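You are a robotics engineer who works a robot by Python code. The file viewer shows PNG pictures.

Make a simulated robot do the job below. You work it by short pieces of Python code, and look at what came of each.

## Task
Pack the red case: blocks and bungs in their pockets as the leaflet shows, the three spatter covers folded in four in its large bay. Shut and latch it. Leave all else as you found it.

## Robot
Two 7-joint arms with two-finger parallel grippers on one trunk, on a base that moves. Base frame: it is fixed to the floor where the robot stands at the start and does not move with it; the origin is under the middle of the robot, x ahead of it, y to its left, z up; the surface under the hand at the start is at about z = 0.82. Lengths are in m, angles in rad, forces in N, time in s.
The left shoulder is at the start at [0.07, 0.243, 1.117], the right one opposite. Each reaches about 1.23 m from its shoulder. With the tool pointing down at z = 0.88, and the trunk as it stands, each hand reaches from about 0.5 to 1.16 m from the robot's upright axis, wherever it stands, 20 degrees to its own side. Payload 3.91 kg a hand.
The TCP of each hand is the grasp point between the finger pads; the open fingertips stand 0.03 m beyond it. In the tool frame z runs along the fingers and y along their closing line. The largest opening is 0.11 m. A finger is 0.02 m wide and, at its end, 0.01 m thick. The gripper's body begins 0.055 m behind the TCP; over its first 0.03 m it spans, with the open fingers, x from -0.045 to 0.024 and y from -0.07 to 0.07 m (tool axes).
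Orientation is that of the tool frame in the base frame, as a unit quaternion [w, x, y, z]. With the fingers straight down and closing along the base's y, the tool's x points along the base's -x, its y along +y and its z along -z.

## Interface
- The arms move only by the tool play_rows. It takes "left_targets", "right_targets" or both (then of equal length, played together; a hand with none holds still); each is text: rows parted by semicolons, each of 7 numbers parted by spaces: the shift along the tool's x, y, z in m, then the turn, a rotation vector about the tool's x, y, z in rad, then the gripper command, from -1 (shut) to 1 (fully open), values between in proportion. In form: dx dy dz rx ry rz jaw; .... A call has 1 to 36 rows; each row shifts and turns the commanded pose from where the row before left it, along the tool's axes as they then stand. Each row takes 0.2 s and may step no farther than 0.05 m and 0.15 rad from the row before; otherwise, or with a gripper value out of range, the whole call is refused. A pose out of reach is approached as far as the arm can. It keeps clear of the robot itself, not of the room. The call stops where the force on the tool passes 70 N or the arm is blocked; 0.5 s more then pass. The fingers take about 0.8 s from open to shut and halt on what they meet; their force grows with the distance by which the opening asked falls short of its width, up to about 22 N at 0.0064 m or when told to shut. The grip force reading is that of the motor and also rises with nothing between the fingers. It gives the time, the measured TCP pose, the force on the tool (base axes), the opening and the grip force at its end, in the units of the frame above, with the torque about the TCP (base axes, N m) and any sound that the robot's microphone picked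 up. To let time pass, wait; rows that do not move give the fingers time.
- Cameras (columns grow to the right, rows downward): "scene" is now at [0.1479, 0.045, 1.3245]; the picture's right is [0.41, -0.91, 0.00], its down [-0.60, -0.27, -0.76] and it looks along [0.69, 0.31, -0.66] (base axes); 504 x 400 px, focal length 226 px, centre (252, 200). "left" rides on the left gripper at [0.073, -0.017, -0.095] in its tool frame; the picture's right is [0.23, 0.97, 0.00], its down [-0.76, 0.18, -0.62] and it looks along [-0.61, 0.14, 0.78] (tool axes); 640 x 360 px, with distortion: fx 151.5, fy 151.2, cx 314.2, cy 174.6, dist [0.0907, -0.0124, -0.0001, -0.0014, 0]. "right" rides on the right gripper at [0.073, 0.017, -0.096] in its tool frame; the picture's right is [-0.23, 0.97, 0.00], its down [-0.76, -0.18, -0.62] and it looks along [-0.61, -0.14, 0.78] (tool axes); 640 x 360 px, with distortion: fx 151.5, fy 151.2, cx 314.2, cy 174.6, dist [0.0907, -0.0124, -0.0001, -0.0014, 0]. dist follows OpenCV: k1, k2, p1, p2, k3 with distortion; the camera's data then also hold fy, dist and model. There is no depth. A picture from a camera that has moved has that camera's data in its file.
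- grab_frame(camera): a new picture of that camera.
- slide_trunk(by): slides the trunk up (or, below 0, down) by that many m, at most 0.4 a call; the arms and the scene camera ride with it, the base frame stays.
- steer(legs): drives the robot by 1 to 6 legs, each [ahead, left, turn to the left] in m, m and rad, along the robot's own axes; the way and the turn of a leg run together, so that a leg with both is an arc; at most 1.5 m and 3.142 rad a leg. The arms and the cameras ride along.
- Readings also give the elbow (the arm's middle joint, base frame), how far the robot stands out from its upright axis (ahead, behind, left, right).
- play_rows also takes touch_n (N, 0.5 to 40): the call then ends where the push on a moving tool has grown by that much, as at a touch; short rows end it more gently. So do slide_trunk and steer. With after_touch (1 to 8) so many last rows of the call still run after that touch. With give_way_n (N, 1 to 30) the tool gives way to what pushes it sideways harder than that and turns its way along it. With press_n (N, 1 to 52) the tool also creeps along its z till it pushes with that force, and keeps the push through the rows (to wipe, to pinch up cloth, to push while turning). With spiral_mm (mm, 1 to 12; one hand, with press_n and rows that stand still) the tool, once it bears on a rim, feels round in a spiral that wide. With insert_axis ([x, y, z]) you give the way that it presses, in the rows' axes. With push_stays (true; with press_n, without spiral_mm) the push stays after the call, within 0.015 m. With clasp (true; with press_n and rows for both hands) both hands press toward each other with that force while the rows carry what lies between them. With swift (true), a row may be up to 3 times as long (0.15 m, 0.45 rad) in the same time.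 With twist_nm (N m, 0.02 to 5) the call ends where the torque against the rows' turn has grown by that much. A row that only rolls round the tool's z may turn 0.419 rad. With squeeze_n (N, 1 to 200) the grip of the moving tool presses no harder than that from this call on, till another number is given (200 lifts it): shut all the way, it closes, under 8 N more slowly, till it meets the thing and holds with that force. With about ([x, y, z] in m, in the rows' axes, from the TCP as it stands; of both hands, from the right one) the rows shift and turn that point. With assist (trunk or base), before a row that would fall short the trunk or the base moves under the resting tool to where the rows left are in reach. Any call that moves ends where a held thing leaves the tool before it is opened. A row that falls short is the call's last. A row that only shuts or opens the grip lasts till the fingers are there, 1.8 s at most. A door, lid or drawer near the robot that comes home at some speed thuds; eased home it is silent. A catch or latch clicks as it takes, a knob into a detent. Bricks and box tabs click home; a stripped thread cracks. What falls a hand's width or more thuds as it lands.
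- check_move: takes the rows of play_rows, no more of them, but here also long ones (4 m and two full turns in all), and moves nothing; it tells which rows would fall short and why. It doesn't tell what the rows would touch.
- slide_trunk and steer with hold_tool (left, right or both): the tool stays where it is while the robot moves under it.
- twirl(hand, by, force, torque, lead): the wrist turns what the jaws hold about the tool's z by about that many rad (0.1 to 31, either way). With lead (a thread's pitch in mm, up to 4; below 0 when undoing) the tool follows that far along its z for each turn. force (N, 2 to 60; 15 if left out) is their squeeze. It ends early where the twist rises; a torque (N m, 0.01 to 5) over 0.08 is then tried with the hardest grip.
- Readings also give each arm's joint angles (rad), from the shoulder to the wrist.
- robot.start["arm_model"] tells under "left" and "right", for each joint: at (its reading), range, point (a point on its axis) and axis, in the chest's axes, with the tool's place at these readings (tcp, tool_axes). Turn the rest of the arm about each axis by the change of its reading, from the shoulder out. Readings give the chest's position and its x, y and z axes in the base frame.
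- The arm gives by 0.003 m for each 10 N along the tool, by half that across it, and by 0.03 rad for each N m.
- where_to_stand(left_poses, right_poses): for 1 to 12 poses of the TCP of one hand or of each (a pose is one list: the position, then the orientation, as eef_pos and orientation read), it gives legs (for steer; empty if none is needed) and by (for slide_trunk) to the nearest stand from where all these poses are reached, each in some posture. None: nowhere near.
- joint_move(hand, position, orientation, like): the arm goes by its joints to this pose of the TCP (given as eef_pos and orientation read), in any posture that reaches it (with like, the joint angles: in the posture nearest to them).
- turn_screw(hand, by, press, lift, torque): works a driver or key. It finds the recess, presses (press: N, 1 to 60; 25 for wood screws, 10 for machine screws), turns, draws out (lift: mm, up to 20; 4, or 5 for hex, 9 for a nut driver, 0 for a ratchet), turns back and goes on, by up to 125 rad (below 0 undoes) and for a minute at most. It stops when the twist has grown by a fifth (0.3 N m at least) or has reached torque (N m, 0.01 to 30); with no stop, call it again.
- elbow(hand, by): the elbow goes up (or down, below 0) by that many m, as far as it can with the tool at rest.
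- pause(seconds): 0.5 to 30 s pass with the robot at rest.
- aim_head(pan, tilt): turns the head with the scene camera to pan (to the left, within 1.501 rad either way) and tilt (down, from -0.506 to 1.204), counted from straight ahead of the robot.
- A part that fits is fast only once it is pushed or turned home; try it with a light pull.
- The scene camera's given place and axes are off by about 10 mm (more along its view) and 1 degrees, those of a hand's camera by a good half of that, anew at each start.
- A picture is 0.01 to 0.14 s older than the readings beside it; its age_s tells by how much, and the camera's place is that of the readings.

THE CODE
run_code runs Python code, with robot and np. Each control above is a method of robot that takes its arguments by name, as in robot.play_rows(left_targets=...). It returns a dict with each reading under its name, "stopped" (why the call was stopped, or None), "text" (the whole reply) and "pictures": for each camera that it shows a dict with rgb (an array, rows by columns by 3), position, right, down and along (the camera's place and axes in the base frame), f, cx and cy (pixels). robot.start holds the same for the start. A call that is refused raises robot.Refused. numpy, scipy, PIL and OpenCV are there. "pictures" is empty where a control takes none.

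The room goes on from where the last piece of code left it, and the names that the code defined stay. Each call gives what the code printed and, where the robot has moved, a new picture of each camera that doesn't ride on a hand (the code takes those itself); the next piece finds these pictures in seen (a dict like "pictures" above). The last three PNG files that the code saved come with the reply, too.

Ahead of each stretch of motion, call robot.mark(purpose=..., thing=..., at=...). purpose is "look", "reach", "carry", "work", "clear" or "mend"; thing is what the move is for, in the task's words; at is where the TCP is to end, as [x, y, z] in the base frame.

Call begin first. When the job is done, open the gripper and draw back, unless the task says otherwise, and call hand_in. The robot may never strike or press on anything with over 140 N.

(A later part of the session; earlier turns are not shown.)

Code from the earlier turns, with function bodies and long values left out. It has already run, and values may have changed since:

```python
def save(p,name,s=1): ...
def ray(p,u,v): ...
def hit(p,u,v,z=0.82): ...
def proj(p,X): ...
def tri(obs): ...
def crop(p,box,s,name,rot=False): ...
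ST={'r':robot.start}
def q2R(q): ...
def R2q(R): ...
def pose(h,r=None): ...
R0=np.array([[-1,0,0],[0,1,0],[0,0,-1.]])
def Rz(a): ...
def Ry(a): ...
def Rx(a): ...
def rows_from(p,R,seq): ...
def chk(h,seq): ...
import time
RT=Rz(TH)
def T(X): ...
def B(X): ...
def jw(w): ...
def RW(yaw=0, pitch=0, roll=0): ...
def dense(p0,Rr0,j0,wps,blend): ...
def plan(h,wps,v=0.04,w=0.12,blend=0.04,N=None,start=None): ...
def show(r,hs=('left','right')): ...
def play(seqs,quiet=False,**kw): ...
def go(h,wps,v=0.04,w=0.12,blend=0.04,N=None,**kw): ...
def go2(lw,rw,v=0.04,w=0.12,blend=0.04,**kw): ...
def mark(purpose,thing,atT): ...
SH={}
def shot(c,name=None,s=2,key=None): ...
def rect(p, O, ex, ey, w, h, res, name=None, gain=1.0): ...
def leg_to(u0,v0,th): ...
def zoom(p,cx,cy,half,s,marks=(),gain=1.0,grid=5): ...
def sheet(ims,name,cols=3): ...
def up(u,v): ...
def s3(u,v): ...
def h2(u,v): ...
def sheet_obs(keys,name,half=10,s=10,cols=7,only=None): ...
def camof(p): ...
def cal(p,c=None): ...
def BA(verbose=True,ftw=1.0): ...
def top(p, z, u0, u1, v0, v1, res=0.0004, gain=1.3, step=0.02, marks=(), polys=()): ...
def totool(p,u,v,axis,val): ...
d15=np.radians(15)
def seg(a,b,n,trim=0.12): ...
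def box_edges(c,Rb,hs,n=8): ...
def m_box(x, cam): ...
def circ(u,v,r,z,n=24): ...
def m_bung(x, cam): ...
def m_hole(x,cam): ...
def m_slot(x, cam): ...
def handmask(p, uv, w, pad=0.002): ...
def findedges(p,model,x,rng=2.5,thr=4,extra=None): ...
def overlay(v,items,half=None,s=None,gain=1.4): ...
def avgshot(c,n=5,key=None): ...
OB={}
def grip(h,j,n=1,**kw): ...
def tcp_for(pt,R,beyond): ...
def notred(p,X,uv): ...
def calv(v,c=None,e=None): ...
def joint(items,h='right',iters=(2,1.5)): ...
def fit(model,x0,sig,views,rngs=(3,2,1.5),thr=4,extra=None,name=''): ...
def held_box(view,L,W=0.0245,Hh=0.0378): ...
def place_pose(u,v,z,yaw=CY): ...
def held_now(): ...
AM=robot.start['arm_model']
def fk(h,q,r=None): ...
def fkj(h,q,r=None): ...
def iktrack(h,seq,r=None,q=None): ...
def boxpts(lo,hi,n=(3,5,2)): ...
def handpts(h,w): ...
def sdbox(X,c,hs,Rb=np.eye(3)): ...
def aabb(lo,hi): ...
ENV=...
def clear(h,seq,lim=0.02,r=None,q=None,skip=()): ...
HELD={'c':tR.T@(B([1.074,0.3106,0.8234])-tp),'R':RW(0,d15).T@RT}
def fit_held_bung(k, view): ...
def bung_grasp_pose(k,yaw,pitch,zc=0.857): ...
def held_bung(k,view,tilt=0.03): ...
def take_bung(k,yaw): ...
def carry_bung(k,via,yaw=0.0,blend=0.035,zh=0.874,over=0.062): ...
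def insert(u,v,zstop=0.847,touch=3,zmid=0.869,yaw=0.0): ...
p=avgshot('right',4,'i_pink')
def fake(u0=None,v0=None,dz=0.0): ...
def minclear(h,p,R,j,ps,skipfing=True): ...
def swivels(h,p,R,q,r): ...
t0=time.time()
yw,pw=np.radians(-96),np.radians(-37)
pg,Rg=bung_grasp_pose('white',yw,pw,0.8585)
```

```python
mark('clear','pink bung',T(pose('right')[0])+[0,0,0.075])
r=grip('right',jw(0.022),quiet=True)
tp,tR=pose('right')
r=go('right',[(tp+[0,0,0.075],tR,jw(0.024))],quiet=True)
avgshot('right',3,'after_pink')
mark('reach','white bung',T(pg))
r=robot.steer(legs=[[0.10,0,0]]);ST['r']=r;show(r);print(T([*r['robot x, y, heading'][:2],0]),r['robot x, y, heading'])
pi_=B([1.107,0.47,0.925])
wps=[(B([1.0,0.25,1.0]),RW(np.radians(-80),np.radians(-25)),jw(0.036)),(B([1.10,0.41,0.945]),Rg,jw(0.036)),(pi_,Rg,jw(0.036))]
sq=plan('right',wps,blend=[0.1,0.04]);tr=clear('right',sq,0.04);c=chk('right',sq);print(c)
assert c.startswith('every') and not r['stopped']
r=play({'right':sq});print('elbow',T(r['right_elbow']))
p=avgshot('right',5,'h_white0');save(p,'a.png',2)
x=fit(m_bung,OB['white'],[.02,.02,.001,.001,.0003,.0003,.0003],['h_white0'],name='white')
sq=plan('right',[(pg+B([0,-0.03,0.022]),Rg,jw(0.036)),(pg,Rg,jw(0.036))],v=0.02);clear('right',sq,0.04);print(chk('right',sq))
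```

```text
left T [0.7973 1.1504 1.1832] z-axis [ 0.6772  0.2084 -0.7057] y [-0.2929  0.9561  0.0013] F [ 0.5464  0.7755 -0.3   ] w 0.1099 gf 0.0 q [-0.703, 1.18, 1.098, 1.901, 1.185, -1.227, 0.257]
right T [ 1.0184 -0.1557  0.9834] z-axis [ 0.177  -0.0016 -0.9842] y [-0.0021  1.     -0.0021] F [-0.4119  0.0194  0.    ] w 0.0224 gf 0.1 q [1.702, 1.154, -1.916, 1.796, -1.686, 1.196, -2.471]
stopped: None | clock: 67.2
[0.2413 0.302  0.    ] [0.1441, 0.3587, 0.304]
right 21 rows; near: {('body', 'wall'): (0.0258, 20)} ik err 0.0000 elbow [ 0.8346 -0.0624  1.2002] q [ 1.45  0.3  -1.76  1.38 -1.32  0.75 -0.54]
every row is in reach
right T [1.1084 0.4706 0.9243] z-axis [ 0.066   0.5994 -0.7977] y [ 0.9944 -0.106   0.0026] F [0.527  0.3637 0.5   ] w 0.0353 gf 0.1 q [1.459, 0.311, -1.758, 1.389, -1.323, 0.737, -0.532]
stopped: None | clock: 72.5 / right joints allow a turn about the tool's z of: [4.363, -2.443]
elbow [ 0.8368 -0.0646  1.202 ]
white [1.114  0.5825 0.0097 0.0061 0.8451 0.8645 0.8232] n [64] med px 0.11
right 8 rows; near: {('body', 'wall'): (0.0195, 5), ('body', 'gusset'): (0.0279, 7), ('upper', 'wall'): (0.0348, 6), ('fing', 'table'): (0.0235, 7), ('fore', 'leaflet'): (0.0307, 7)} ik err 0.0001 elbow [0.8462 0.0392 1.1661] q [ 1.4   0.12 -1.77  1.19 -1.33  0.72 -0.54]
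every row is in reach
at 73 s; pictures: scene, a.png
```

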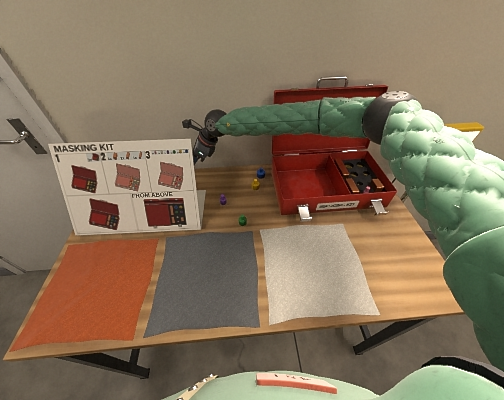

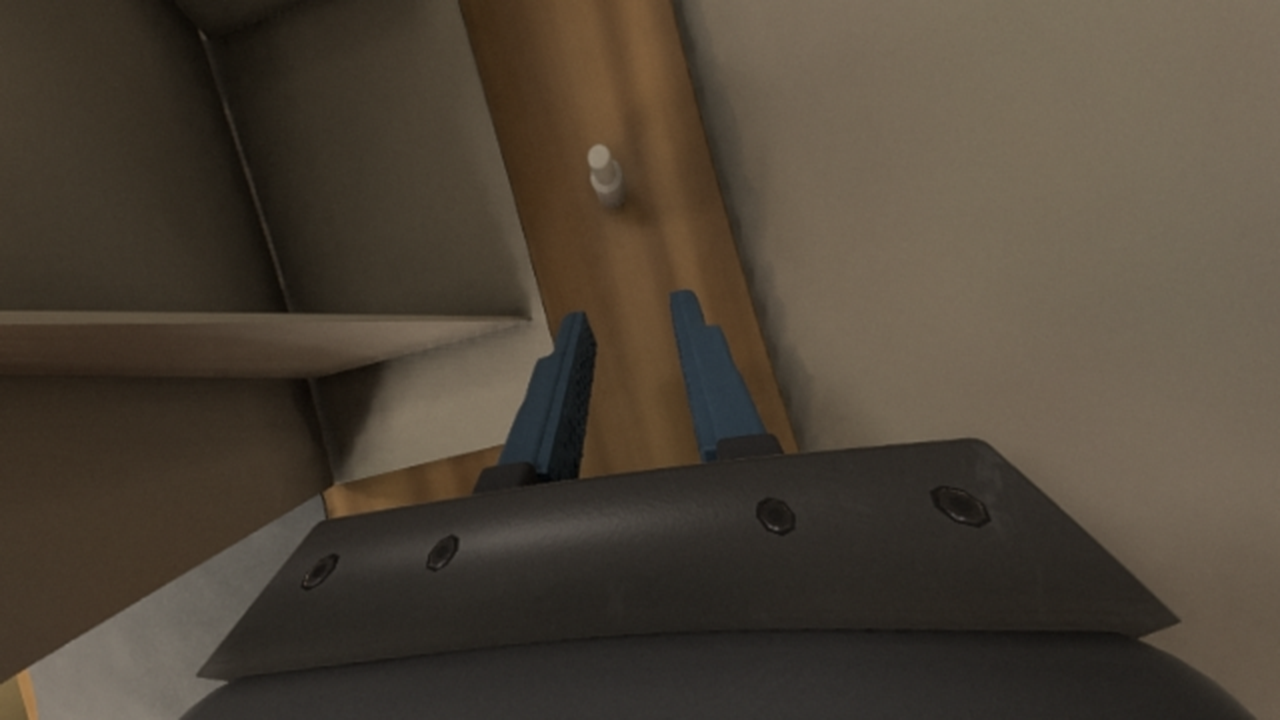

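```python
OB['white']=x
pg,Rg=bung_grasp_pose('white',yw,pw,0.8585)
r=go('right',[(pg+B([0,-0.03,0.022]),Rg,jw(0.034)),(pg,Rg,jw(0.032))],v=0.02)
assert not r['stopped']
p=avgshot('right',4,'b_white');x,c=fit_held_bung('white','b_white');OB['white']=x
assert abs(c[1])<0.004
mod1=take_bung('white',yw)
x0=np.r_[HELD['c'],0,0]
sheet([overlay('b_white',[(m_bung,x)],half=40,s=7,gain=2),overlay('g_white',[(mod1,x0)],half=40,s=7,gain=2)],'a.png',2)
```

```text
right T [1.1123 0.5712 0.8742] z-axis [ 0.0591  0.5996 -0.7981] y [ 0.9946 -0.1037 -0.0042] F [ 0.7949 -0.1345  0.5   ] w 0.0322 gf 0.1 q [1.398, 0.119, -1.768, 1.192, -1.325, 0.712, -0.545]
stopped: None | clock: 74.6 / right joints allow a turn about the tool's z of: [4.363, -2.443]
gripped white [1.1143 0.5825 0.0098 0.006  0.8451 0.8645 0.8232] n [38] med px 0.21
in tool [-0.0214  0.001   0.0475]
right T [1.1129 0.5712 0.8756] z-axis [ 0.0598  0.5979 -0.7993] y [ 0.9947 -0.1029 -0.0026] F [ 2.816  -0.0111  3.8   ] w 0.0112 gf 22.5 q [1.4, 0.119, -1.768, 1.192, -1.325, 0.712, -0.545]
stopped: None | clock: 75.1 / right joints allow a turn about the tool's z of: [4.363, -2.443]
held g_white [-0.0222 -0.0008  0.0486  0.0003  0.0006] n [6] med px 0.20
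at 75 s; pictures: scene, a.png
```

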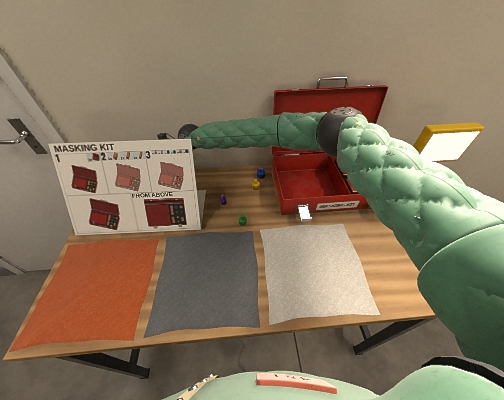

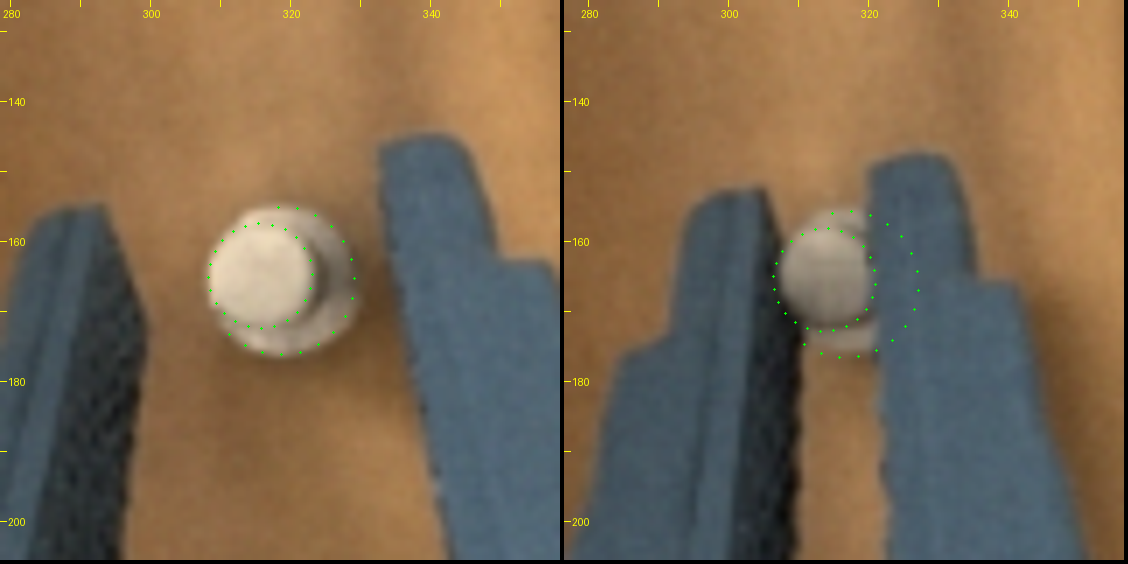

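```python
HELD['c']=np.array([-0.0220,0.0,0.0486])
tp,tR=pose('right');yp=np.radians(-60)
xh,mod2=carry_bung('white',[(tp+B([-0.002,-0.02,0.03]),tR,-1),(B([1.10,0.41,0.95]),tR,-1),(B([1.0,0.2,0.995]),RW(np.radians(-80),pw),-1)],yaw=yp,blend=[0.015,0.05,0.1])
for k in['green','purple','blue']: fit(m_hole,OB['p_'+k],[.02,.02,.01,1e-5],['h_white'],(1.5,1.5),3,notred,k)
x0=np.r_[HELD['c'],0,0]
sheet([overlay('h_white',[(mod2,x0),(m_hole,OB['p_white'])],half=40,s=7,gain=2.5),overlay('h_white',[(m_hole,OB['p_'+k]) for k in['green','purple','white','pink']],half=70,s=4,gain=2.5)],'a.png',2)
```

```text
right 23 rows; near: {} ik err 0.0000 elbow [ 0.5687 -0.412   1.2188] q [ 1.39  1.15 -1.67  1.51 -0.99  1.45 -1.85]
every row is in reach
right T [ 0.98   -0.1684  0.9235] z-axis [-0.3065  0.5204 -0.797 ] y [ 0.8648  0.5021 -0.0047] F [-0.0482 -0.5076 -0.5   ] w 0.0112 gf 22.5 q [1.379, 1.138, -1.658, 1.499, -0.991, 1.443, -1.848]
stopped: None | clock: 80.8 / right joints allow a turn about the tool's z of: [5.061, -1.222]
held h_white [-0.0216 -0.001   0.0484  0.0015 -0.0046] n [6] med px 0.28
was [-0.022   0.      0.0486] now at (array([ 0.9739, -0.1583,  0.8715]), array([ 0.0001,  0.0046, -1.0464])) pocket [ 0.9731 -0.158   0.0109  0.8661]
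green [ 1.0284 -0.1584  0.0152  0.866 ] n [30] med px 0.11
purple [ 1.028  -0.208   0.0123  0.866 ] n [0] med px nan
blue [ 1.0835 -0.1587  0.0192  0.8661] n [17] med px 0.24
at 81 s; pictures: scene, a.png
```

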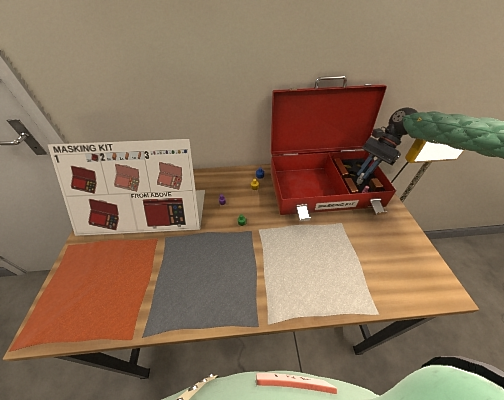

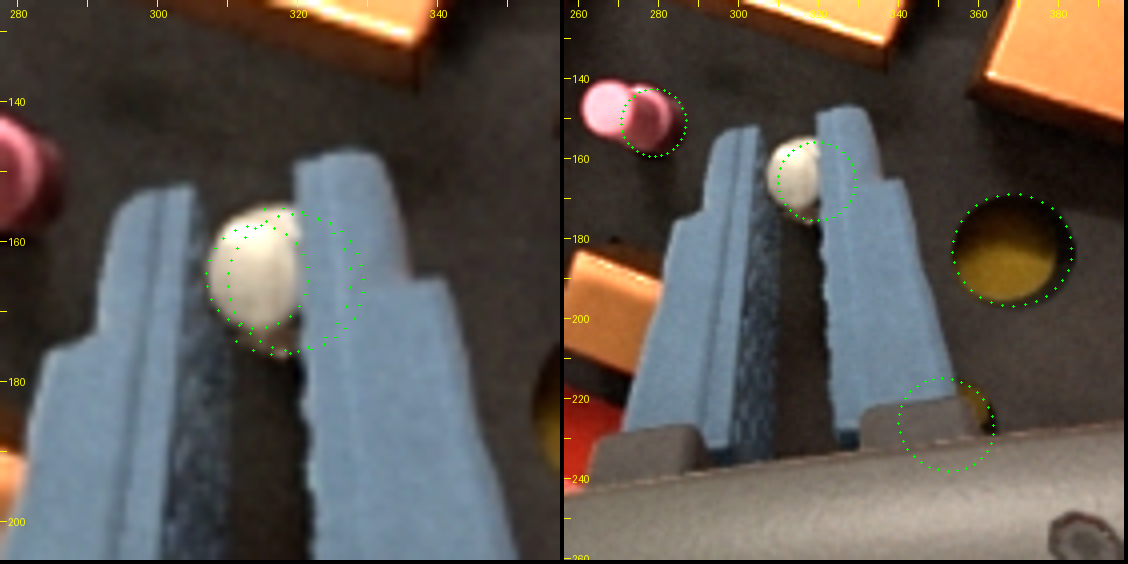

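```python
HELD['c']=np.array([-0.0217,-0.0002,0.0485])
r=insert(0.9736,-0.1583,yaw=yp,zmid=0.867)
```

```text
right T [ 0.9804 -0.1689  0.9057] z-axis [-0.3012  0.5181 -0.8005] y [ 0.8648  0.5022 -0.0004] F [ 0.5458 -0.2685  1.4   ] w 0.0112 gf 22.2 q [1.353, 1.131, -1.656, 1.487, -1.0, 1.424, -1.866]
stopped: stopped in row 7 (right hand): the force on the tool changed by as much as was asked; the commanded pose now lies on the row's line, as far along as the tool got | clock: 82.6 / right joints allow a turn about the tool's z of: [5.061, -1.222] / stopped in row 7 (right hand): the force on the tool changed by as much as was asked; the commanded pose now lies on the row's line, as far along as the tool got
(array([ 0.9743, -0.1589,  0.8539]), array([ 0.001 , -0.0029, -1.0463]))
at 83 s; pictures: scene
```

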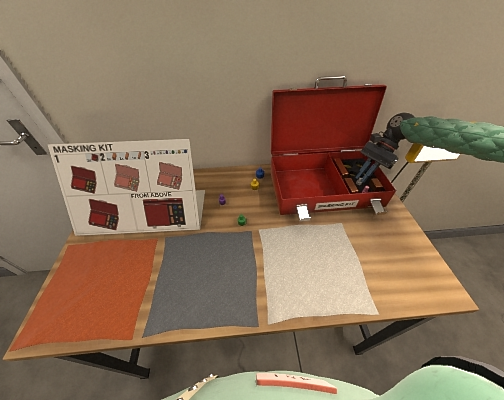

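```python
for k in['purple','green','yellow','blue']:
  for yaw,pitch in[(0,10),(-30,0),(-60,0),(-60,-12),(-90,0),(20,15),(0,20)]:
    pg,Rg=bung_grasp_pose(k,np.radians(yaw),np.radians(pitch))
    q,ps,e=iktrack('right',plan('right',[(B([1.0,0.25,1.0]),Rg,jw(0.036)),(pg,Rg,jw(0.036))],v=0.1,w=0.3))[-1]
    pk=OB['p_'+k];pp=pg+B([pk[0]-OB[k][0],pk[1]-OB[k][1],0.029])
    q2,ps2,e2=iktrack('right',plan('right',[(pp,Rg,jw(0.022))],v=0.1,w=0.3))[-1]
    print(k,yaw,pitch,minclear('right',pg,Rg,jw(0.032),ps),round(q[6],2),minclear('right',pp,Rg,jw(0.022),ps2),round(q2[6],2),round(max(e,e2),3))
```

```text
purple 0 10 (0.009, 'body', 'leaflet') -1.65 (0.004, 'fing', 'c_right') -2.57 0.0
purple -30 0 (0.012, 'cam', 'leaflet') -1.24 (0.002, 'fing', 'c_right') -2.11 0.0
purple -60 0 (-0.023, 'cam', 'leaflet') -0.72 (0.008, 'fing', 'c_right') -1.59 0.0
purple -60 -12 (-0.009, 'cam', 'leaflet') -0.84 (0.004, 'fing', 'c_right') -1.73 0.0
purple -90 0 (-0.006, 'cam', 'leaflet') -0.19 (0.019, 'fing', 'c_right') -1.07 0.0
purple 20 15 (0.014, 'body', 'leaflet') -1.97 (0.0, 'fing', 'c_right') -2.96 0.0
purple 0 20 (0.008, 'body', 'leaflet') -1.53 (0.004, 'fing', 'c_right') -2.48 0.0
green 0 10 (0.076, 'body', 'leaflet') -1.51 (0.051, 'body', 'c_right') -2.48 0.0
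green -30 0 (0.068, 'body', 'c_front') -1.1 (0.049, 'body', 'lid') -2.03 0.0
green -60 0 (0.084, 'cam', 'leaflet') -0.57 (0.042, 'body', 'lid') -1.5 0.0
green -60 -12 (0.073, 'body', 'c_front') -0.71 (0.033, 'body', 'lid') -1.65 0.0
green -90 0 (0.052, 'cam', 'leaflet') -0.04 (0.051, 'body', 'lid') -0.98 0.0
green 20 15 (0.078, 'body', 'c_front') -1.84 (0.045, 'body', 'c_right') -2.85 0.0
green 0 20 (0.081, 'body', 'leaflet') -1.4 (0.044, 'body', 'c_right') -2.38 0.0
yellow 0 10 (0.024, 'body', 'c_left') -1.89 (0.004, 'fing', 'c_right') -2.63 0.0
yellow -30 0 (0.025, 'body', 'c_left') -1.48 (-0.0, 'body', 'lid') -2.17 0.0
yellow -60 0 (0.026, 'body', 'c_left') -0.96 (0.0, 'body', 'lid') -1.65 0.0
yellow -60 -12 (0.014, 'body', 'c_left') -1.1 (0.002, 'ball', 'lid') -1.79 0.0
yellow -90 0 (0.041, 'body', 'c_left') -0.43 (0.003, 'body', 'lid') -1.13 0.0
yellow 20 15 (0.016, 'body', 'c_left') -2.21 (0.0, 'fing', 'c_right') -3.0 0.011
yellow 0 20 (0.018, 'body', 'c_left') -1.75 (0.004, 'fing', 'c_right') -2.54 0.0
blue 0 10 (0.0, 'body', 'lid') -2.04 (0.023, 'body', 'lid') -2.54 0.0
blue -30 0 (0.001, 'body', 'lid') -1.63 (0.0, 'body', 'lid') -2.09 0.0
blue -60 0 (0.009, 'body', 'lid') -1.11 (-0.0, 'body', 'lid') -1.57 0.0
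blue -60 -12 (-0.021, 'ball', 'lid') -1.25 (-0.0, 'upper', 'lid') -1.71 0.0
blue -90 0 (0.003, 'body', 'lid') -0.58 (0.002, 'body', 'lid') -1.04 0.0
blue 20 15 (-0.0, 'body', 'lid') -2.37 (0.018, 'fing', 'c_back') -2.92 0.0
blue 0 20 (0.009, 'body', 'lid') -1.9 (0.024, 'fing', 'c_back') -2.44 0.0
at 83 s; pictures: none, as the robot has not moved
```

```python
p=cal(SH['r2'])
for uv in [h2(322,520),h2(985,440),h2(198,677),h2(1178,622)]: print(totool(p,*uv,2,-0.055),totool(p,*uv,0,0.024))
for k in['purple','blue','yellow']:
  res=[]
  for yaw in[-40,-20,0,20,35]:
   for pitch in[15,22,30]:
    pg,Rg=bung_grasp_pose(k,np.radians(yaw),np.radians(pitch),0.858)
    q,ps,e=iktrack('right',plan('right',[(B([1.0,0.25,1.0]),Rg,jw(0.036)),(pg,Rg,jw(0.036))],v=0.1,w=0.3))[-1]
    res.append((minclear('right',pg,Rg,jw(0.032),ps),yaw,pitch,round(float(q[6]),2)))
  print(k,sorted(res)[::-1][:7])
```

```text
[ 0.0191 -0.0586 -0.055 ] [ 0.024  -0.0514 -0.058 ]
[ 0.0181  0.0583 -0.055 ] [ 0.024   0.0535 -0.0585]
[-0.083  -0.2082 -0.055 ] [ 0.024  -0.0514 -0.0765]
[-0.0819  0.1374 -0.055 ] [ 0.024   0.0529 -0.0764]
purple [((0.02, 'body', 'leaflet'), 35, 30, -2.12), ((0.016, 'body', 'leaflet'), 35, 22, -2.2), ((0.015, 'body', 'leaflet'), 20, 30, -1.8), ((0.014, 'body', 'leaflet'), 20, 15, -1.97), ((0.012, 'body', 'leaflet'), 20, 22, -1.89), ((0.011, 'body', 'leaflet'), 35, 15, -2.27), ((0.008, 'body', 'leaflet'), 0, 30, -1.42)]
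blue [((0.022, 'fing', 'c_left'), -40, 15, -1.27), ((0.021, 'fing', 'c_left'), -40, 30, -1.1), ((0.021, 'fing', 'c_left'), -40, 22, -1.19), ((0.017, 'body', 'c_left'), -20, 15, -1.61), ((0.013, 'body', 'c_left'), -20, 22, -1.51), ((0.012, 'body', 'c_left'), 0, 22, -1.87), ((0.009, 'body', 'c_left'), -20, 30, -1.4)]
yellow [((0.047, 'body', 'c_left'), -40, 30, -0.97), ((0.042, 'body', 'c_left'), -40, 22, -1.05), ((0.037, 'body', 'c_left'), -40, 15, -1.12), ((0.034, 'body', 'c_left'), -20, 30, -1.27), ((0.034, 'body', 'c_left'), -20, 22, -1.37), ((0.034, 'body', 'c_left'), -20, 15, -1.46), ((0.022, 'body', 'c_left'), 0, 15, -1.82)]
at 83 s; pictures: none, as the robot has not moved
```

```python
_hp=handpts
def handpts(h,w):
    G=_hp(h,w);hw=max(0.058,w/2+0.016);G['body']=(boxpts([-.045,-hw,-.085],[.024,hw,-.055],(4,9,3)),0);return G
def release_and_reach(prev,k,yaw,pitch,via,wopen=0.020,lift=0.068,zc=0.858):
    mark('clear',prev,T(pose('right')[0])+[0,0,lift])
    r=grip('right',jw(wopen),quiet=True)
    tp,tR=pose('right')
    pg,Rg=bung_grasp_pose(k,yaw,pitch,zc)
    wps=[(tp+[0,0,lift],tR,jw(wopen))]+via(Rg)+[(pg+[0,0,0.04],Rg,jw(0.032)),(pg,Rg,jw(0.032))]
    sq=plan('right',wps,blend=[0.025]+[0.06]*(len(wps)-3)+[0.02]);tr=clear('right',sq,0.02);c=chk('right',sq);print(c)
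    assert c.startswith('every')
    mark('reach',k+' bung',T(pg))
    r=play({'right':sq});assert not r['stopped']
    p=avgshot('right',4,'b_'+k);x,c=fit_held_bung(k,'b_'+k);OB[k]=x
    assert abs(c[1])<0.004
    mod1=take_bung(k,yaw);HELD['c'][1]=0.0001
    return mod1
mod1=release_and_reach('white bung','purple',np.radians(10),d15,lambda Rg:[(B([0.97,0.17,0.985]),RW(0,d15),jw(0.032)),(B([0.957,0.335,0.95]),Rg,jw(0.032))])
tp,tR=pose('right')
xh,mod2=carry_bung('purple',[(tp+B([0,-0.012,0.05]),tR,-1),(B([0.98,0.22,0.99]),RW(0,d15),-1)],yaw=0,blend=[0.02,0.06])
x0=np.r_[HELD['c'],0,0]
sheet([overlay('g_purple',[(mod1,x0)],half=40,s=6,gain=2),overlay('h_purple',[(mod2,x0),(m_hole,OB['p_purple'])],half=40,s=6,gain=3)],'a.png',2)
```

```text
right 21 rows; near: {('body', 'leaflet'): (0.0166, 19)} ik err 0.0000 elbow [ 0.8157 -0.1268  1.1881] q [ 1.43  0.42 -1.79  1.84 -2.04  1.28 -1.78]
every row is in reach
right T [0.9584 0.3612 0.8786] z-axis [ 0.251   0.0453 -0.9669] y [-0.1775  0.9841  0.0001] F [-0.1722  0.4694  0.1   ] w 0.0333 gf 0.0 q [1.433, 0.435, -1.792, 1.852, -2.039, 1.271, -1.787]
stopped: None | clock: 88.6 / right joints allow a turn about the tool's z of: [5.585, -1.396]
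gripped purple [0.9632 0.3642 0.0117 0.0062 0.8455 0.8649 0.8235] n [71] med px 0.18
in tool [0.009  0.0022 0.0547]
right T [0.9583 0.3612 0.878 ] z-axis [ 0.2507  0.0433 -0.9671] y [-0.1768  0.9843 -0.0018] F [-0.0094  0.3161 -0.1   ] w 0.0112 gf 21.7 q [1.433, 0.435, -1.792, 1.85, -2.039, 1.271, -1.787]
stopped: None | clock: 89.2 / right joints allow a turn about the tool's z of: [5.585, -1.396]
held g_purple [ 0.0074  0.0004  0.0547 -0.0001 -0.0015] n [23] med px 0.39
right 19 rows; near: {('fing', 'c_right'): (0.0139, 18)} ik err 0.0000 elbow [ 0.535  -0.4316  1.2472] q [ 1.51  1.22 -1.78  1.75 -1.79  1.1  -2.54]
every row is in reach
right T [ 1.0196 -0.2071  0.9264] z-axis [ 0.257   0.002  -0.9664] y [0.0022 1.     0.0026] F [-0.1627  0.1533 -0.4   ] w 0.0112 gf 21.7 q [1.501, 1.218, -1.775, 1.758, -1.801, 1.087, -2.524]
stopped: None | clock: 94.1 / right joints allow a turn about the tool's z of: [5.585, -0.349]
held h_purple [ 0.0078  0.0001  0.0543  0.0023 -0.004 ] n [24] med px 0.14
was [0.0074 0.0001 0.0547] now at (array([ 1.0265, -0.2069,  0.8717]), array([ 0.0044, -0.0027, -0.0053])) pocket [ 1.028  -0.208   0.0123  0.866 ]
at 94 s; pictures: scene, a.png
```

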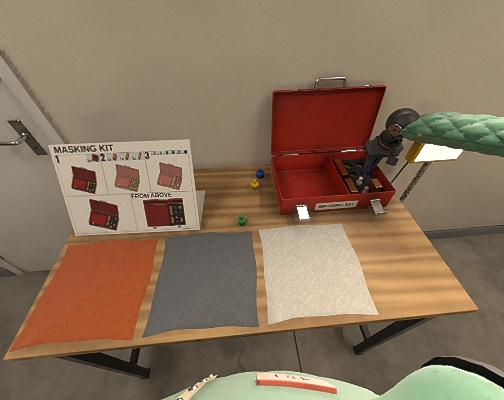

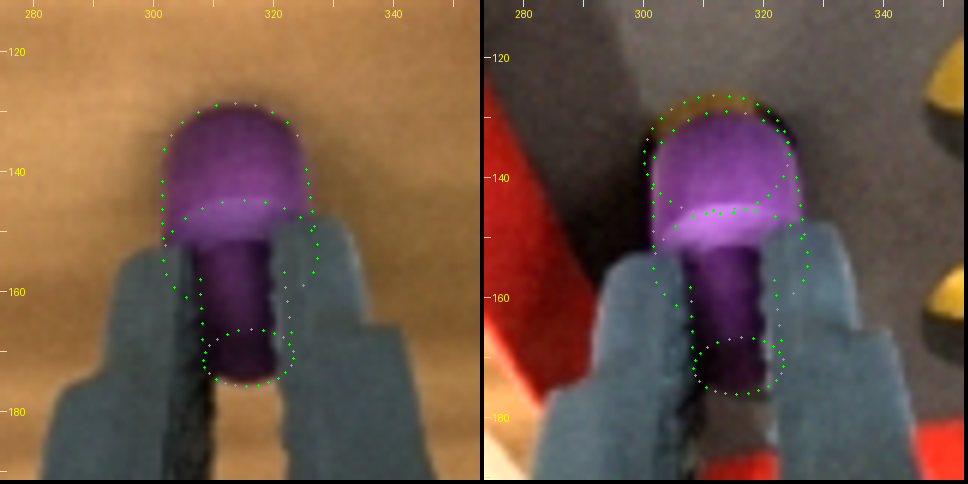

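```python
for k in['purple','yellow','blue','green']:
    for v in['i_long','h_long2','after_pink']: fit(m_hole,OB['p_'+k],[.02,.02,.01,1e-5],[v],(1.5,1.5),2.5,notred,k+' '+v)
HELD['c']=np.array([0.0078,0.0001,0.0545])
r=insert(1.0280,-0.2080,zmid=0.868)
```

```text
purple i_long [ 1.0285 -0.2086  0.0131  0.866 ] n [32] med px 0.13
purple h_long2 [ 1.0284 -0.2086  0.0132  0.866 ] n [32] med px 0.12
purple after_pink [ 1.028  -0.208   0.0123  0.866 ] n [0] med px nan
yellow i_long [ 1.0838 -0.2088  0.017   0.866 ] n [28] med px 0.09
yellow h_long2 [ 1.0835 -0.2086  0.0171  0.866 ] n [30] med px 0.13
yellow after_pink [ 1.0829 -0.2087  0.0171  0.866 ] n [14] med px 0.07
blue i_long [ 1.0838 -0.1583  0.0192  0.8661] n [13] med px 0.08
blue h_long2 [ 1.0837 -0.1581  0.0192  0.8661] n [19] med px 0.09
blue after_pink [ 1.0828 -0.1585  0.0185  0.8661] n [12] med px 0.08
green i_long [ 1.0286 -0.1583  0.0152  0.866 ] n [32] med px 0.12
green h_long2 [ 1.0284 -0.1582  0.0152  0.866 ] n [31] med px 0.09
green after_pink [ 1.0284 -0.1578  0.0153  0.866 ] n [14] med px 0.05
right T [ 1.0219 -0.2085  0.9078] z-axis [ 0.2549  0.0036 -0.967 ] y [-0.0077  1.      0.0016] F [-0.4213  0.3355  0.3   ] w 0.0112 gf 22.1 q [1.475, 1.208, -1.777, 1.738, -1.81, 1.063, -2.536]
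stopped: stopped in row 8 (right hand): the force on the tool changed by as much as was asked; the commanded pose now lies on the row's line, as far along as the tool got | clock: 96.2 / right joints allow a turn about the tool's z of: [5.585, -0.349] / stopped in row 8 (right hand): the force on the tool changed by as much as was asked; the commanded pose now lies on the row's line, as far along as the tool got
(array([ 1.0283, -0.2083,  0.8531]), array([ 0.0034, -0.0005,  0.0045]))
at 96 s; pictures: scene
```

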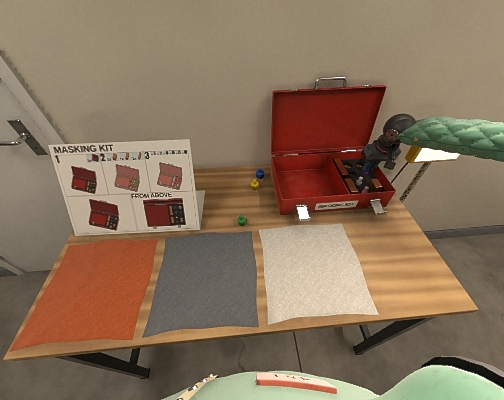

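```python
OB['p_yellow'][:3]=[1.0834,-0.2086,0.017];OB['p_blue'][:3]=[1.0835,-0.1583,0.019];OB['p_green'][:3]=[1.0284,-0.1582,0.015];OB['p_purple'][:3]=[1.0284,-0.2086,0.013]
mod1=release_and_reach('purple bung','green',0,d15,lambda Rg:[(B([0.88,0.24,0.975]),Rg,jw(0.032))],wopen=0.018)
tp,tR=pose('right')
xh,mod2=carry_bung('green',[(tp+B([0,-0.02,0.11]),tR,-1)],yaw=0,blend=[0.04])
x0=np.r_[HELD['c'],0,0]
sheet([overlay('g_green',[(mod1,x0)],half=40,s=5,gain=2),overlay('h_green',[(mod2,x0),(m_hole,OB['p_green'])],half=40,s=5,gain=3)],'a.png',2)
```

```text
right 18 rows; near: {('fing', 'c_right'): (0.0105, 0)} ik err 0.0000 elbow [ 0.7829 -0.1938  1.1768] q [ 1.4   0.56 -1.81  2.11 -2.14  1.39 -1.48]
every row is in reach
right T [0.8576 0.2977 0.8759] z-axis [ 0.2577 -0.0056 -0.9662] y [-0.0007  1.     -0.006 ] F [-0.2297  0.2779  0.1   ] w 0.0322 gf 0.0 q [1.391, 0.562, -1.808, 2.11, -2.15, 1.386, -1.487]
stopped: None | clock: 100.8 / right joints allow a turn about the tool's z of: [5.236, -1.92]
gripped green [0.8622 0.2976 0.0137 0.0064 0.8451 0.8644 0.8235] n [68] med px 0.19
in tool [0.0091 0.0001 0.0519]
right T [0.8573 0.2973 0.8763] z-axis [ 0.2563 -0.0012 -0.9666] y [-0.0032  1.     -0.0021] F [-0.2679  0.4982  2.3   ] w 0.0112 gf 21.6 q [1.391, 0.565, -1.808, 2.112, -2.15, 1.382, -1.487]
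stopped: None | clock: 101.3 / right joints allow a turn about the tool's z of: [5.236, -1.92]
held g_green [ 0.008  -0.0001  0.053  -0.0002 -0.0014] n [26] med px 0.38
right 17 rows; near: {} ik err 0.0000 elbow [ 0.5578 -0.4208  1.2436] q [ 1.5   1.17 -1.77  1.8  -1.83  1.12 -2.44]
every row is in reach
right T [ 1.0213 -0.1593  0.9278] z-axis [ 0.2582 -0.0017 -0.9661] y [-0.0012  1.     -0.0021] F [-0.0188  0.6322 -0.2   ] w 0.0112 gf 22.0 q [1.489, 1.175, -1.756, 1.799, -1.843, 1.117, -2.435]
stopped: None | clock: 105.2 / right joints allow a turn about the tool's z of: [5.411, -0.524]
held h_green [ 0.008  -0.0002  0.053  -0.0012 -0.0097] n [26] med px 0.15
was [0.008  0.0001 0.053 ] now at (array([ 1.0272, -0.1593,  0.8745]), array([-0.   , -0.002, -0.002])) pocket [ 1.0284 -0.1582  0.015   0.866 ]
at 105 s; pictures: scene, a.png
```

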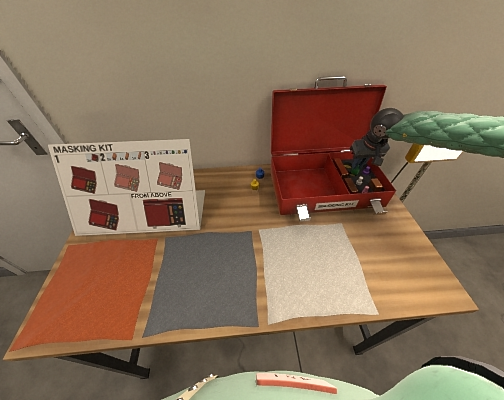

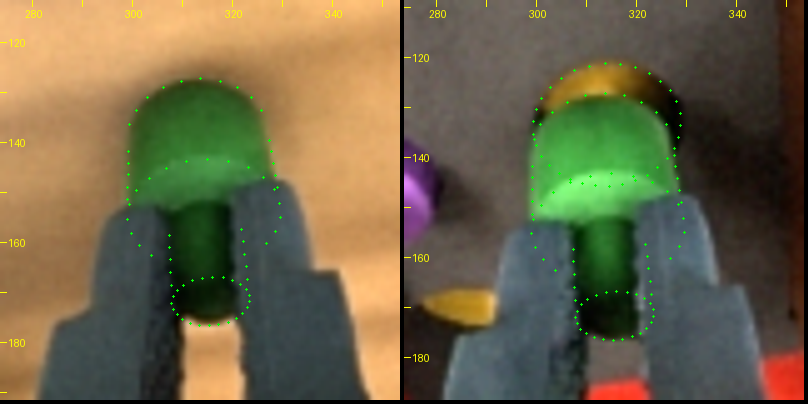

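```python
def seat(k,g=0.7):
    c,_=held_now();pk=OB['p_'+k][:2];t=c[:2]+g*(pk-c[:2])
    r=insert(t[0],t[1],zmid=0.8685);c,_=held_now()
    assert c[2]<0.855,'not seated'
seat('green')
d20=np.radians(20)
mod1=release_and_reach('green bung','yellow',np.radians(-20),d20,lambda Rg:[(B([1.01,0.22,0.975]),Rg,jw(0.032))],wopen=0.02)
tp,tR=pose('right')
xh,mod2=carry_bung('yellow',[(tp+B([-0.01,0,0.11]),tR,-1)],yaw=0,blend=[0.035])
x0=np.r_[HELD['c'],0,0]
sheet([overlay('g_yellow',[(mod1,x0)],half=40,s=5,gain=2),overlay('h_yellow',[(mod2,x0),(m_hole,OB['p_yellow'])],half=40,s=5,gain=3)],'a.png',2)
```

```text
right T [ 1.0214 -0.158   0.9063] z-axis [ 0.258  -0.0037 -0.9662] y [-0.001   1.     -0.0041] F [-0.3349  0.6228  0.9   ] w 0.0112 gf 22.2 q [1.459, 1.164, -1.759, 1.785, -1.861, 1.091, -2.428]
stopped: stopped in row 8 (right hand): the force on the tool changed by as much as was asked; the commanded pose now lies on the row's line, as far along as the tool got | clock: 107.2 / right joints allow a turn about the tool's z of: [5.411, -0.524] / stopped in row 8 (right hand): the force on the tool changed by as much as was asked; the commanded pose now lies on the row's line, as far along as the tool got
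(array([ 1.0274, -0.1581,  0.853 ]), array([-0.002 , -0.0017, -0.0023]))
right 15 rows; near: {} ik err 0.0000 elbow [ 0.7832 -0.1961  1.1839] q [ 1.41  0.56 -1.76  1.79 -2.12  1.37 -1.44]
every row is in reach
right T [1.0276 0.2365 0.8779] z-axis [ 0.3177 -0.1126 -0.9415] y [0.336  0.9419 0.0007] F [-0.2967  0.4024  0.    ] w 0.0311 gf 0.0 q [1.407, 0.574, -1.754, 1.801, -2.129, 1.363, -1.449]
stopped: None | clock: 111.8 / right joints allow a turn about the tool's z of: [5.061, -1.745]
gripped yellow [1.0346 0.2352 0.0158 0.0063 0.845  0.8645 0.8235] n [65] med px 0.22
in tool [0.0117 0.0011 0.0537]
right T [1.0273 0.2366 0.8782] z-axis [ 0.3165 -0.1158 -0.9415] y [0.3437 0.9391 0.0001] F [-0.1434  0.5652  0.2   ] w 0.0112 gf 21.5 q [1.407, 0.572, -1.752, 1.799, -2.128, 1.368, -1.44]
stopped: None | clock: 112.6 / right joints allow a turn about the tool's z of: [5.061, -1.745]
held g_yellow [ 0.0112  0.      0.0546 -0.0005 -0.0013] n [31] med px 0.38
right 17 rows; near: {('fing', 'c_right'): (0.0133, 16)} ik err 0.0000 elbow [ 0.5647 -0.4176  1.2368] q [ 1.47  1.16 -1.73  1.66 -1.83  1.03 -2.55]
every row is in reach
right T [ 1.0768 -0.2077  0.9283] z-axis [ 0.3406  0.0009 -0.9402] y [0.0043 1.     0.0025] F [ 0.1821  0.2585 -0.2   ] w 0.0112 gf 21.8 q [1.468, 1.154, -1.73, 1.655, -1.836, 1.021, -2.541]
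stopped: None | clock: 117.1 / right joints allow a turn about the tool's z of: [5.585, -0.349]
held h_yellow [ 0.0105 -0.0002  0.055  -0.0018 -0.0082] n [30] med px 0.17
was [0.0112 0.0001 0.0546] now at (array([ 1.0849, -0.2075,  0.8732]), array([ 0.0024, -0.0038, -0.0025])) pocket [ 1.0834 -0.2086  0.017   0.866 ]
at 117 s; pictures: scene, a.png
```

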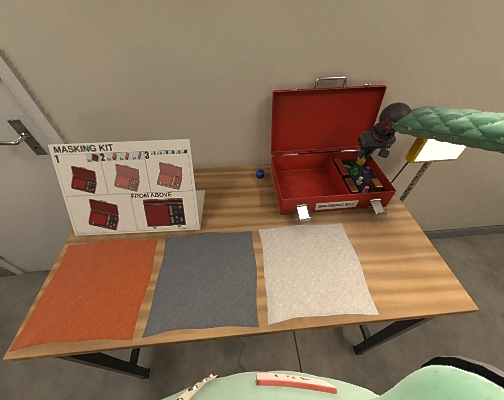

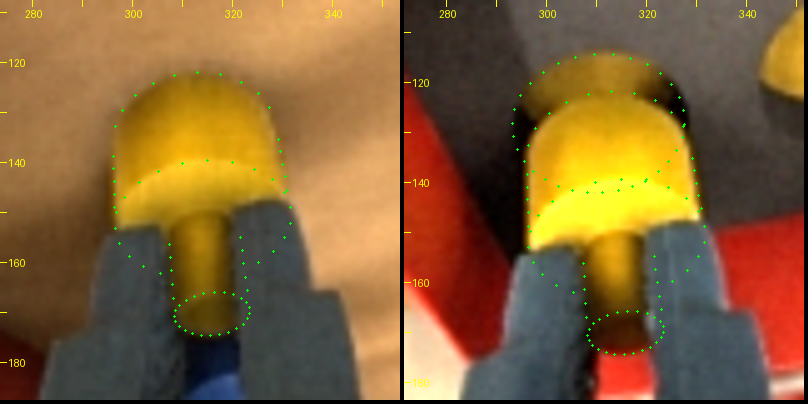

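```python
HELD['c']=np.array([0.0108,0.0,0.0548])
seat('yellow',0.9)
d22=np.radians(22)
mod1=release_and_reach('yellow bung','blue',np.radians(-35),d22,lambda Rg:[(B([1.06,0.21,0.975]),Rg,jw(0.032))],wopen=0.018)
tp,tR=pose('right')
xh,mod2=carry_bung('blue',[(tp+B([-0.03,0.01,0.11]),tR,-1)],yaw=0,blend=[0.035])
x0=np.r_[HELD['c'],0,0]
sheet([overlay('g_blue',[(mod1,x0)],half=40,s=5,gain=2),overlay('h_blue',[(mod2,x0),(m_hole,OB['p_blue'])],half=40,s=5,gain=3)],'a.png',2)
```

```text
right T [ 1.0752 -0.2092  0.9082] z-axis [ 0.3389  0.0029 -0.9408] y [-0.0058  1.      0.001 ] F [-0.584   0.4888  0.6   ] w 0.0112 gf 22.0 q [1.442, 1.15, -1.731, 1.642, -1.845, 0.995, -2.548]
stopped: stopped in row 8 (right hand): the force on the tool changed by as much as was asked; the commanded pose now lies on the row's line, as far along as the tool got | clock: 119.2 / right joints allow a turn about the tool's z of: [5.585, -0.349] / stopped in row 8 (right hand): the force on the tool changed by as much as was asked; the commanded pose now lies on the row's line, as far along as the tool got
(array([ 1.0836, -0.2091,  0.853 ]), array([ 0.0009, -0.002 ,  0.0075]))
right 16 rows; near: {('fing', 'c_right'): (0.0098, 0)} ik err 0.0000 elbow [ 0.7928 -0.1768  1.1806] q [ 1.4   0.52 -1.74  1.62 -2.11  1.42 -1.32]
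every row is in reach
right T [1.095  0.2089 0.8763] z-axis [ 0.3028 -0.2171 -0.928 ] y [ 0.576   0.8174 -0.0033] F [-0.8331  0.3548 -0.7   ] w 0.0322 gf 0.1 q [1.395, 0.532, -1.721, 1.627, -2.126, 1.421, -1.319]
stopped: None | clock: 124.1 / right joints allow a turn about the tool's z of: [4.887, -1.745]
gripped blue [1.102  0.206  0.0177 0.0063 0.8448 0.8641 0.8234] n [63] med px 0.20
in tool [0.0128 0.0018 0.0518]
right T [1.0952 0.2096 0.8769] z-axis [ 0.3045 -0.2179 -0.9273] y [ 0.576   0.8174 -0.003 ] F [-0.5646  0.9007  1.7   ] w 0.0115 gf 21.5 q [1.395, 0.531, -1.721, 1.627, -2.126, 1.421, -1.319]
stopped: None | clock: 124.9 / right joints allow a turn about the tool's z of: [4.887, -1.745]
held g_blue [ 0.0122 -0.0006  0.0533 -0.     -0.0006] n [32] med px 0.32
right 15 rows; near: {} ik err 0.0000 elbow [ 0.5795 -0.4091  1.2329] q [ 1.46  1.13 -1.72  1.72 -1.92  1.03 -2.42]
every row is in reach
right T [ 1.075  -0.1592  0.9275] z-axis [ 0.3705 -0.0056 -0.9288] y [ 0.0047  1.     -0.0041] F [-0.124   0.9771 -0.3   ] w 0.0112 gf 22.1 q [1.456, 1.124, -1.719, 1.717, -1.922, 1.025, -2.421]
stopped: None | clock: 128.4 / right joints allow a turn about the tool's z of: [5.585, -0.524]
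held h_blue [ 0.0117 -0.0005  0.0534 -0.0064 -0.0089] n [34] med px 0.11
was [0.0122 0.0001 0.0533] now at (array([ 1.0834, -0.1594,  0.8735]), array([-0.0011,  0.0042, -0.0017])) pocket [ 1.0835 -0.1583  0.019   0.8661]
at 128 s; pictures: scene, a.png
```

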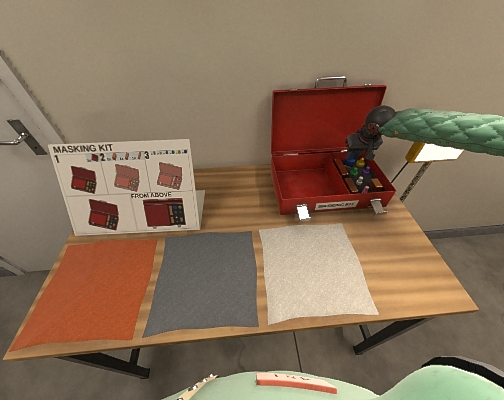

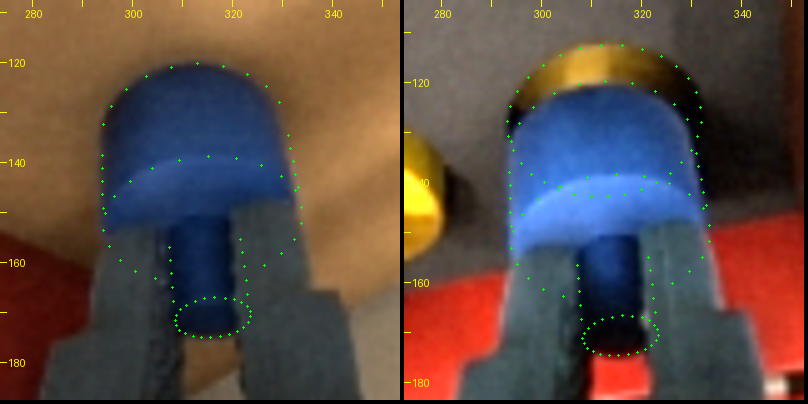

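```python
HELD['c']=np.array([0.0119,-0.0002,0.0534])
seat('blue',0.7)
s=avgshot('scene',6,'scene3')
sheet([top(s,0.825,0.48,0.90,-0.12,0.92,0.0007,1.15,step=0.04)],'a.png',1)
```

```text
right T [ 1.0747 -0.1577  0.907 ] z-axis [ 0.378  -0.0063 -0.9258] y [ 0.0027  1.     -0.0057] F [-0.4307  0.6516  0.7   ] w 0.0112 gf 22.5 q [1.428, 1.115, -1.723, 1.709, -1.948, 0.997, -2.407]
stopped: stopped in row 8 (right hand): the force on the tool changed by as much as was asked; the commanded pose now lies on the row's line, as far along as the tool got | clock: 130.4 / right joints allow a turn about the tool's z of: [5.585, -0.524] / stopped in row 8 (right hand): the force on the tool changed by as much as was asked; the commanded pose now lies on the row's line, as far along as the tool got
(array([ 1.0838, -0.1583,  0.8531]), array([-0.0027, -0.0039,  0.0003]))
at 130 s; pictures: scene, a.png
```

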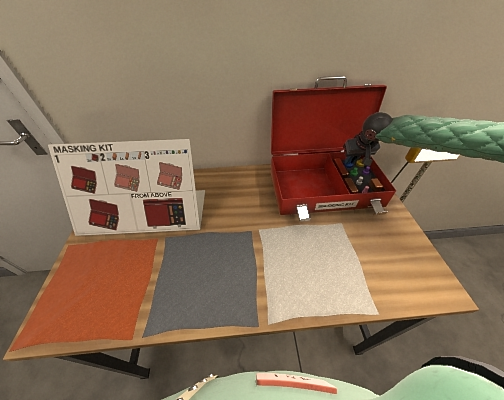

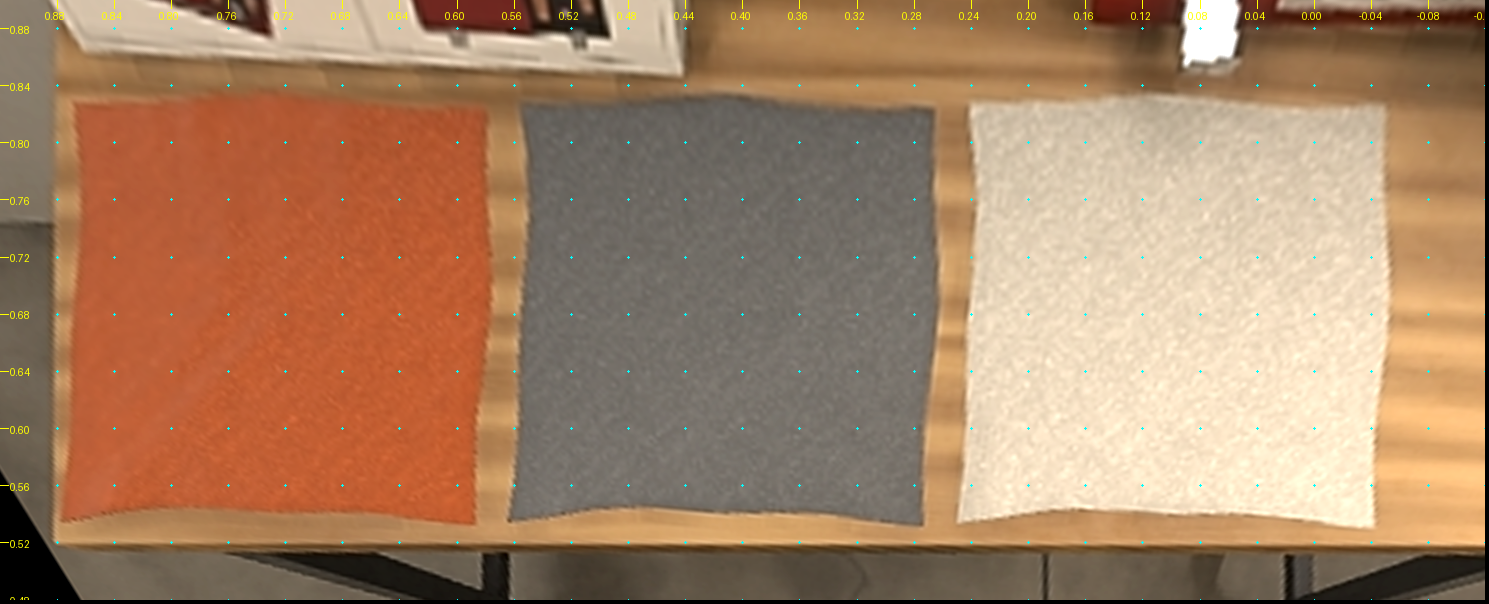

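```python
X,e=tri([(cal(SH['r_up']),*up(824,325)),(cal(SH['h_short']),*up(1000,377))]);print('lamp',T(X),e)
CL={'white':dict(nl=(0.533,0.249),nr=(0.531,-0.042),fr=(0.825,-0.050),fl=(0.828,0.242)),
'grey':dict(nl=(0.534,0.563),nr=(0.532,0.274),fr=(0.824,0.266),fl=(0.828,0.555)),
'orange':dict(nl=(0.535,0.877),nr=(0.533,0.588),fr=(0.823,0.579),fl=(0.828,0.868))}
def RY(yaw,lean_u=0,lean_v=0):
    # yaw, then fingers lean toward +u / +v (table axes)
    return RT@Rx(lean_v)@Ry(-lean_u)@Rz(yaw)@R0
def emu(u0,v0,seqs):
    b=T([*ST['r']['robot x, y, heading'][:2],0]);sh=B([b[0]-u0,b[1]-v0,0])
    a={h+'_targets':rows_from(*pose(h),[(p+sh,R,j) for p,R,j in s]) for h,s in seqs.items()}
    try: return robot.check_move(**a)['text']
    except robot.Refused as e: return 'REF '+str(e)
y90=-np.pi/2
for (u0,v0),ks in [((0.06,0.33),['white','grey','orange']),((0.06,0.15),['white']),((0.06,0.55),['grey','orange'])]:
  for k in ks:
    c=CL[k];seqs={}
    for h,vv in[('left',c['fl'][1]-0.02),('right',c['fr'][1]+0.02)]:
        seqs[h]=[(B([0.8,vv,1.0]),RY(y90),0),(B([0.81,vv,0.85]),RY(y90),0),(B([0.75,vv,0.97]),RY(y90,0.15),0),(B([0.68,vv,0.99]),RY(y90,0.3),0),(B([0.6,vv,0.96]),RY(y90,0.45),0),(B([0.53,vv,0.86]),RY(y90,0.6),0)]
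    print(u0,v0,k,emu(u0,v0,seqs))
```

```text
lamp [ 1.0436 -0.385   0.8914] [0.0014726447943756507, 0.0014726447943756494]
0.06 0.33 white every row is in reach
0.06 0.33 grey left hand would fall short: row 6 (row 6: joint 4 at its end (1 is at the shoulder); short by 0.069 m and 0.087 rad; the last pose is in reach with the trunk moved by 0.05 m; with assist the robot looks for a place from which the rows are in reach)
0.06 0.33 orange every row is in reach
0.06 0.15 white right hand would fall short: row 6 (row 6: joint 4 at its end (1 is at the shoulder); short by 0.071 m and 0.087 rad; the last pose is in reach with the trunk moved by 0.05 m; with assist the robot looks for a place from which the rows are in reach)
0.06 0.55 grey right hand would fall short: row 6 (row 6: joint 4 at its end (1 is at the shoulder); short by 0.082 m and 0.105 rad; the last pose is in reach with the trunk moved by 0.05 m; with assist the robot looks for a place from which the rows are in reach)
0.06 0.55 orange left hand would fall short: row 6 (row 6: joint 4 at its end (1 is at the shoulder); short by 0.061 m and 0.087 rad; the last pose is in reach with the trunk moved by 0.05 m; with assist the robot looks for a place from which the rows are in reach)
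at 130 s; pictures: scene
```

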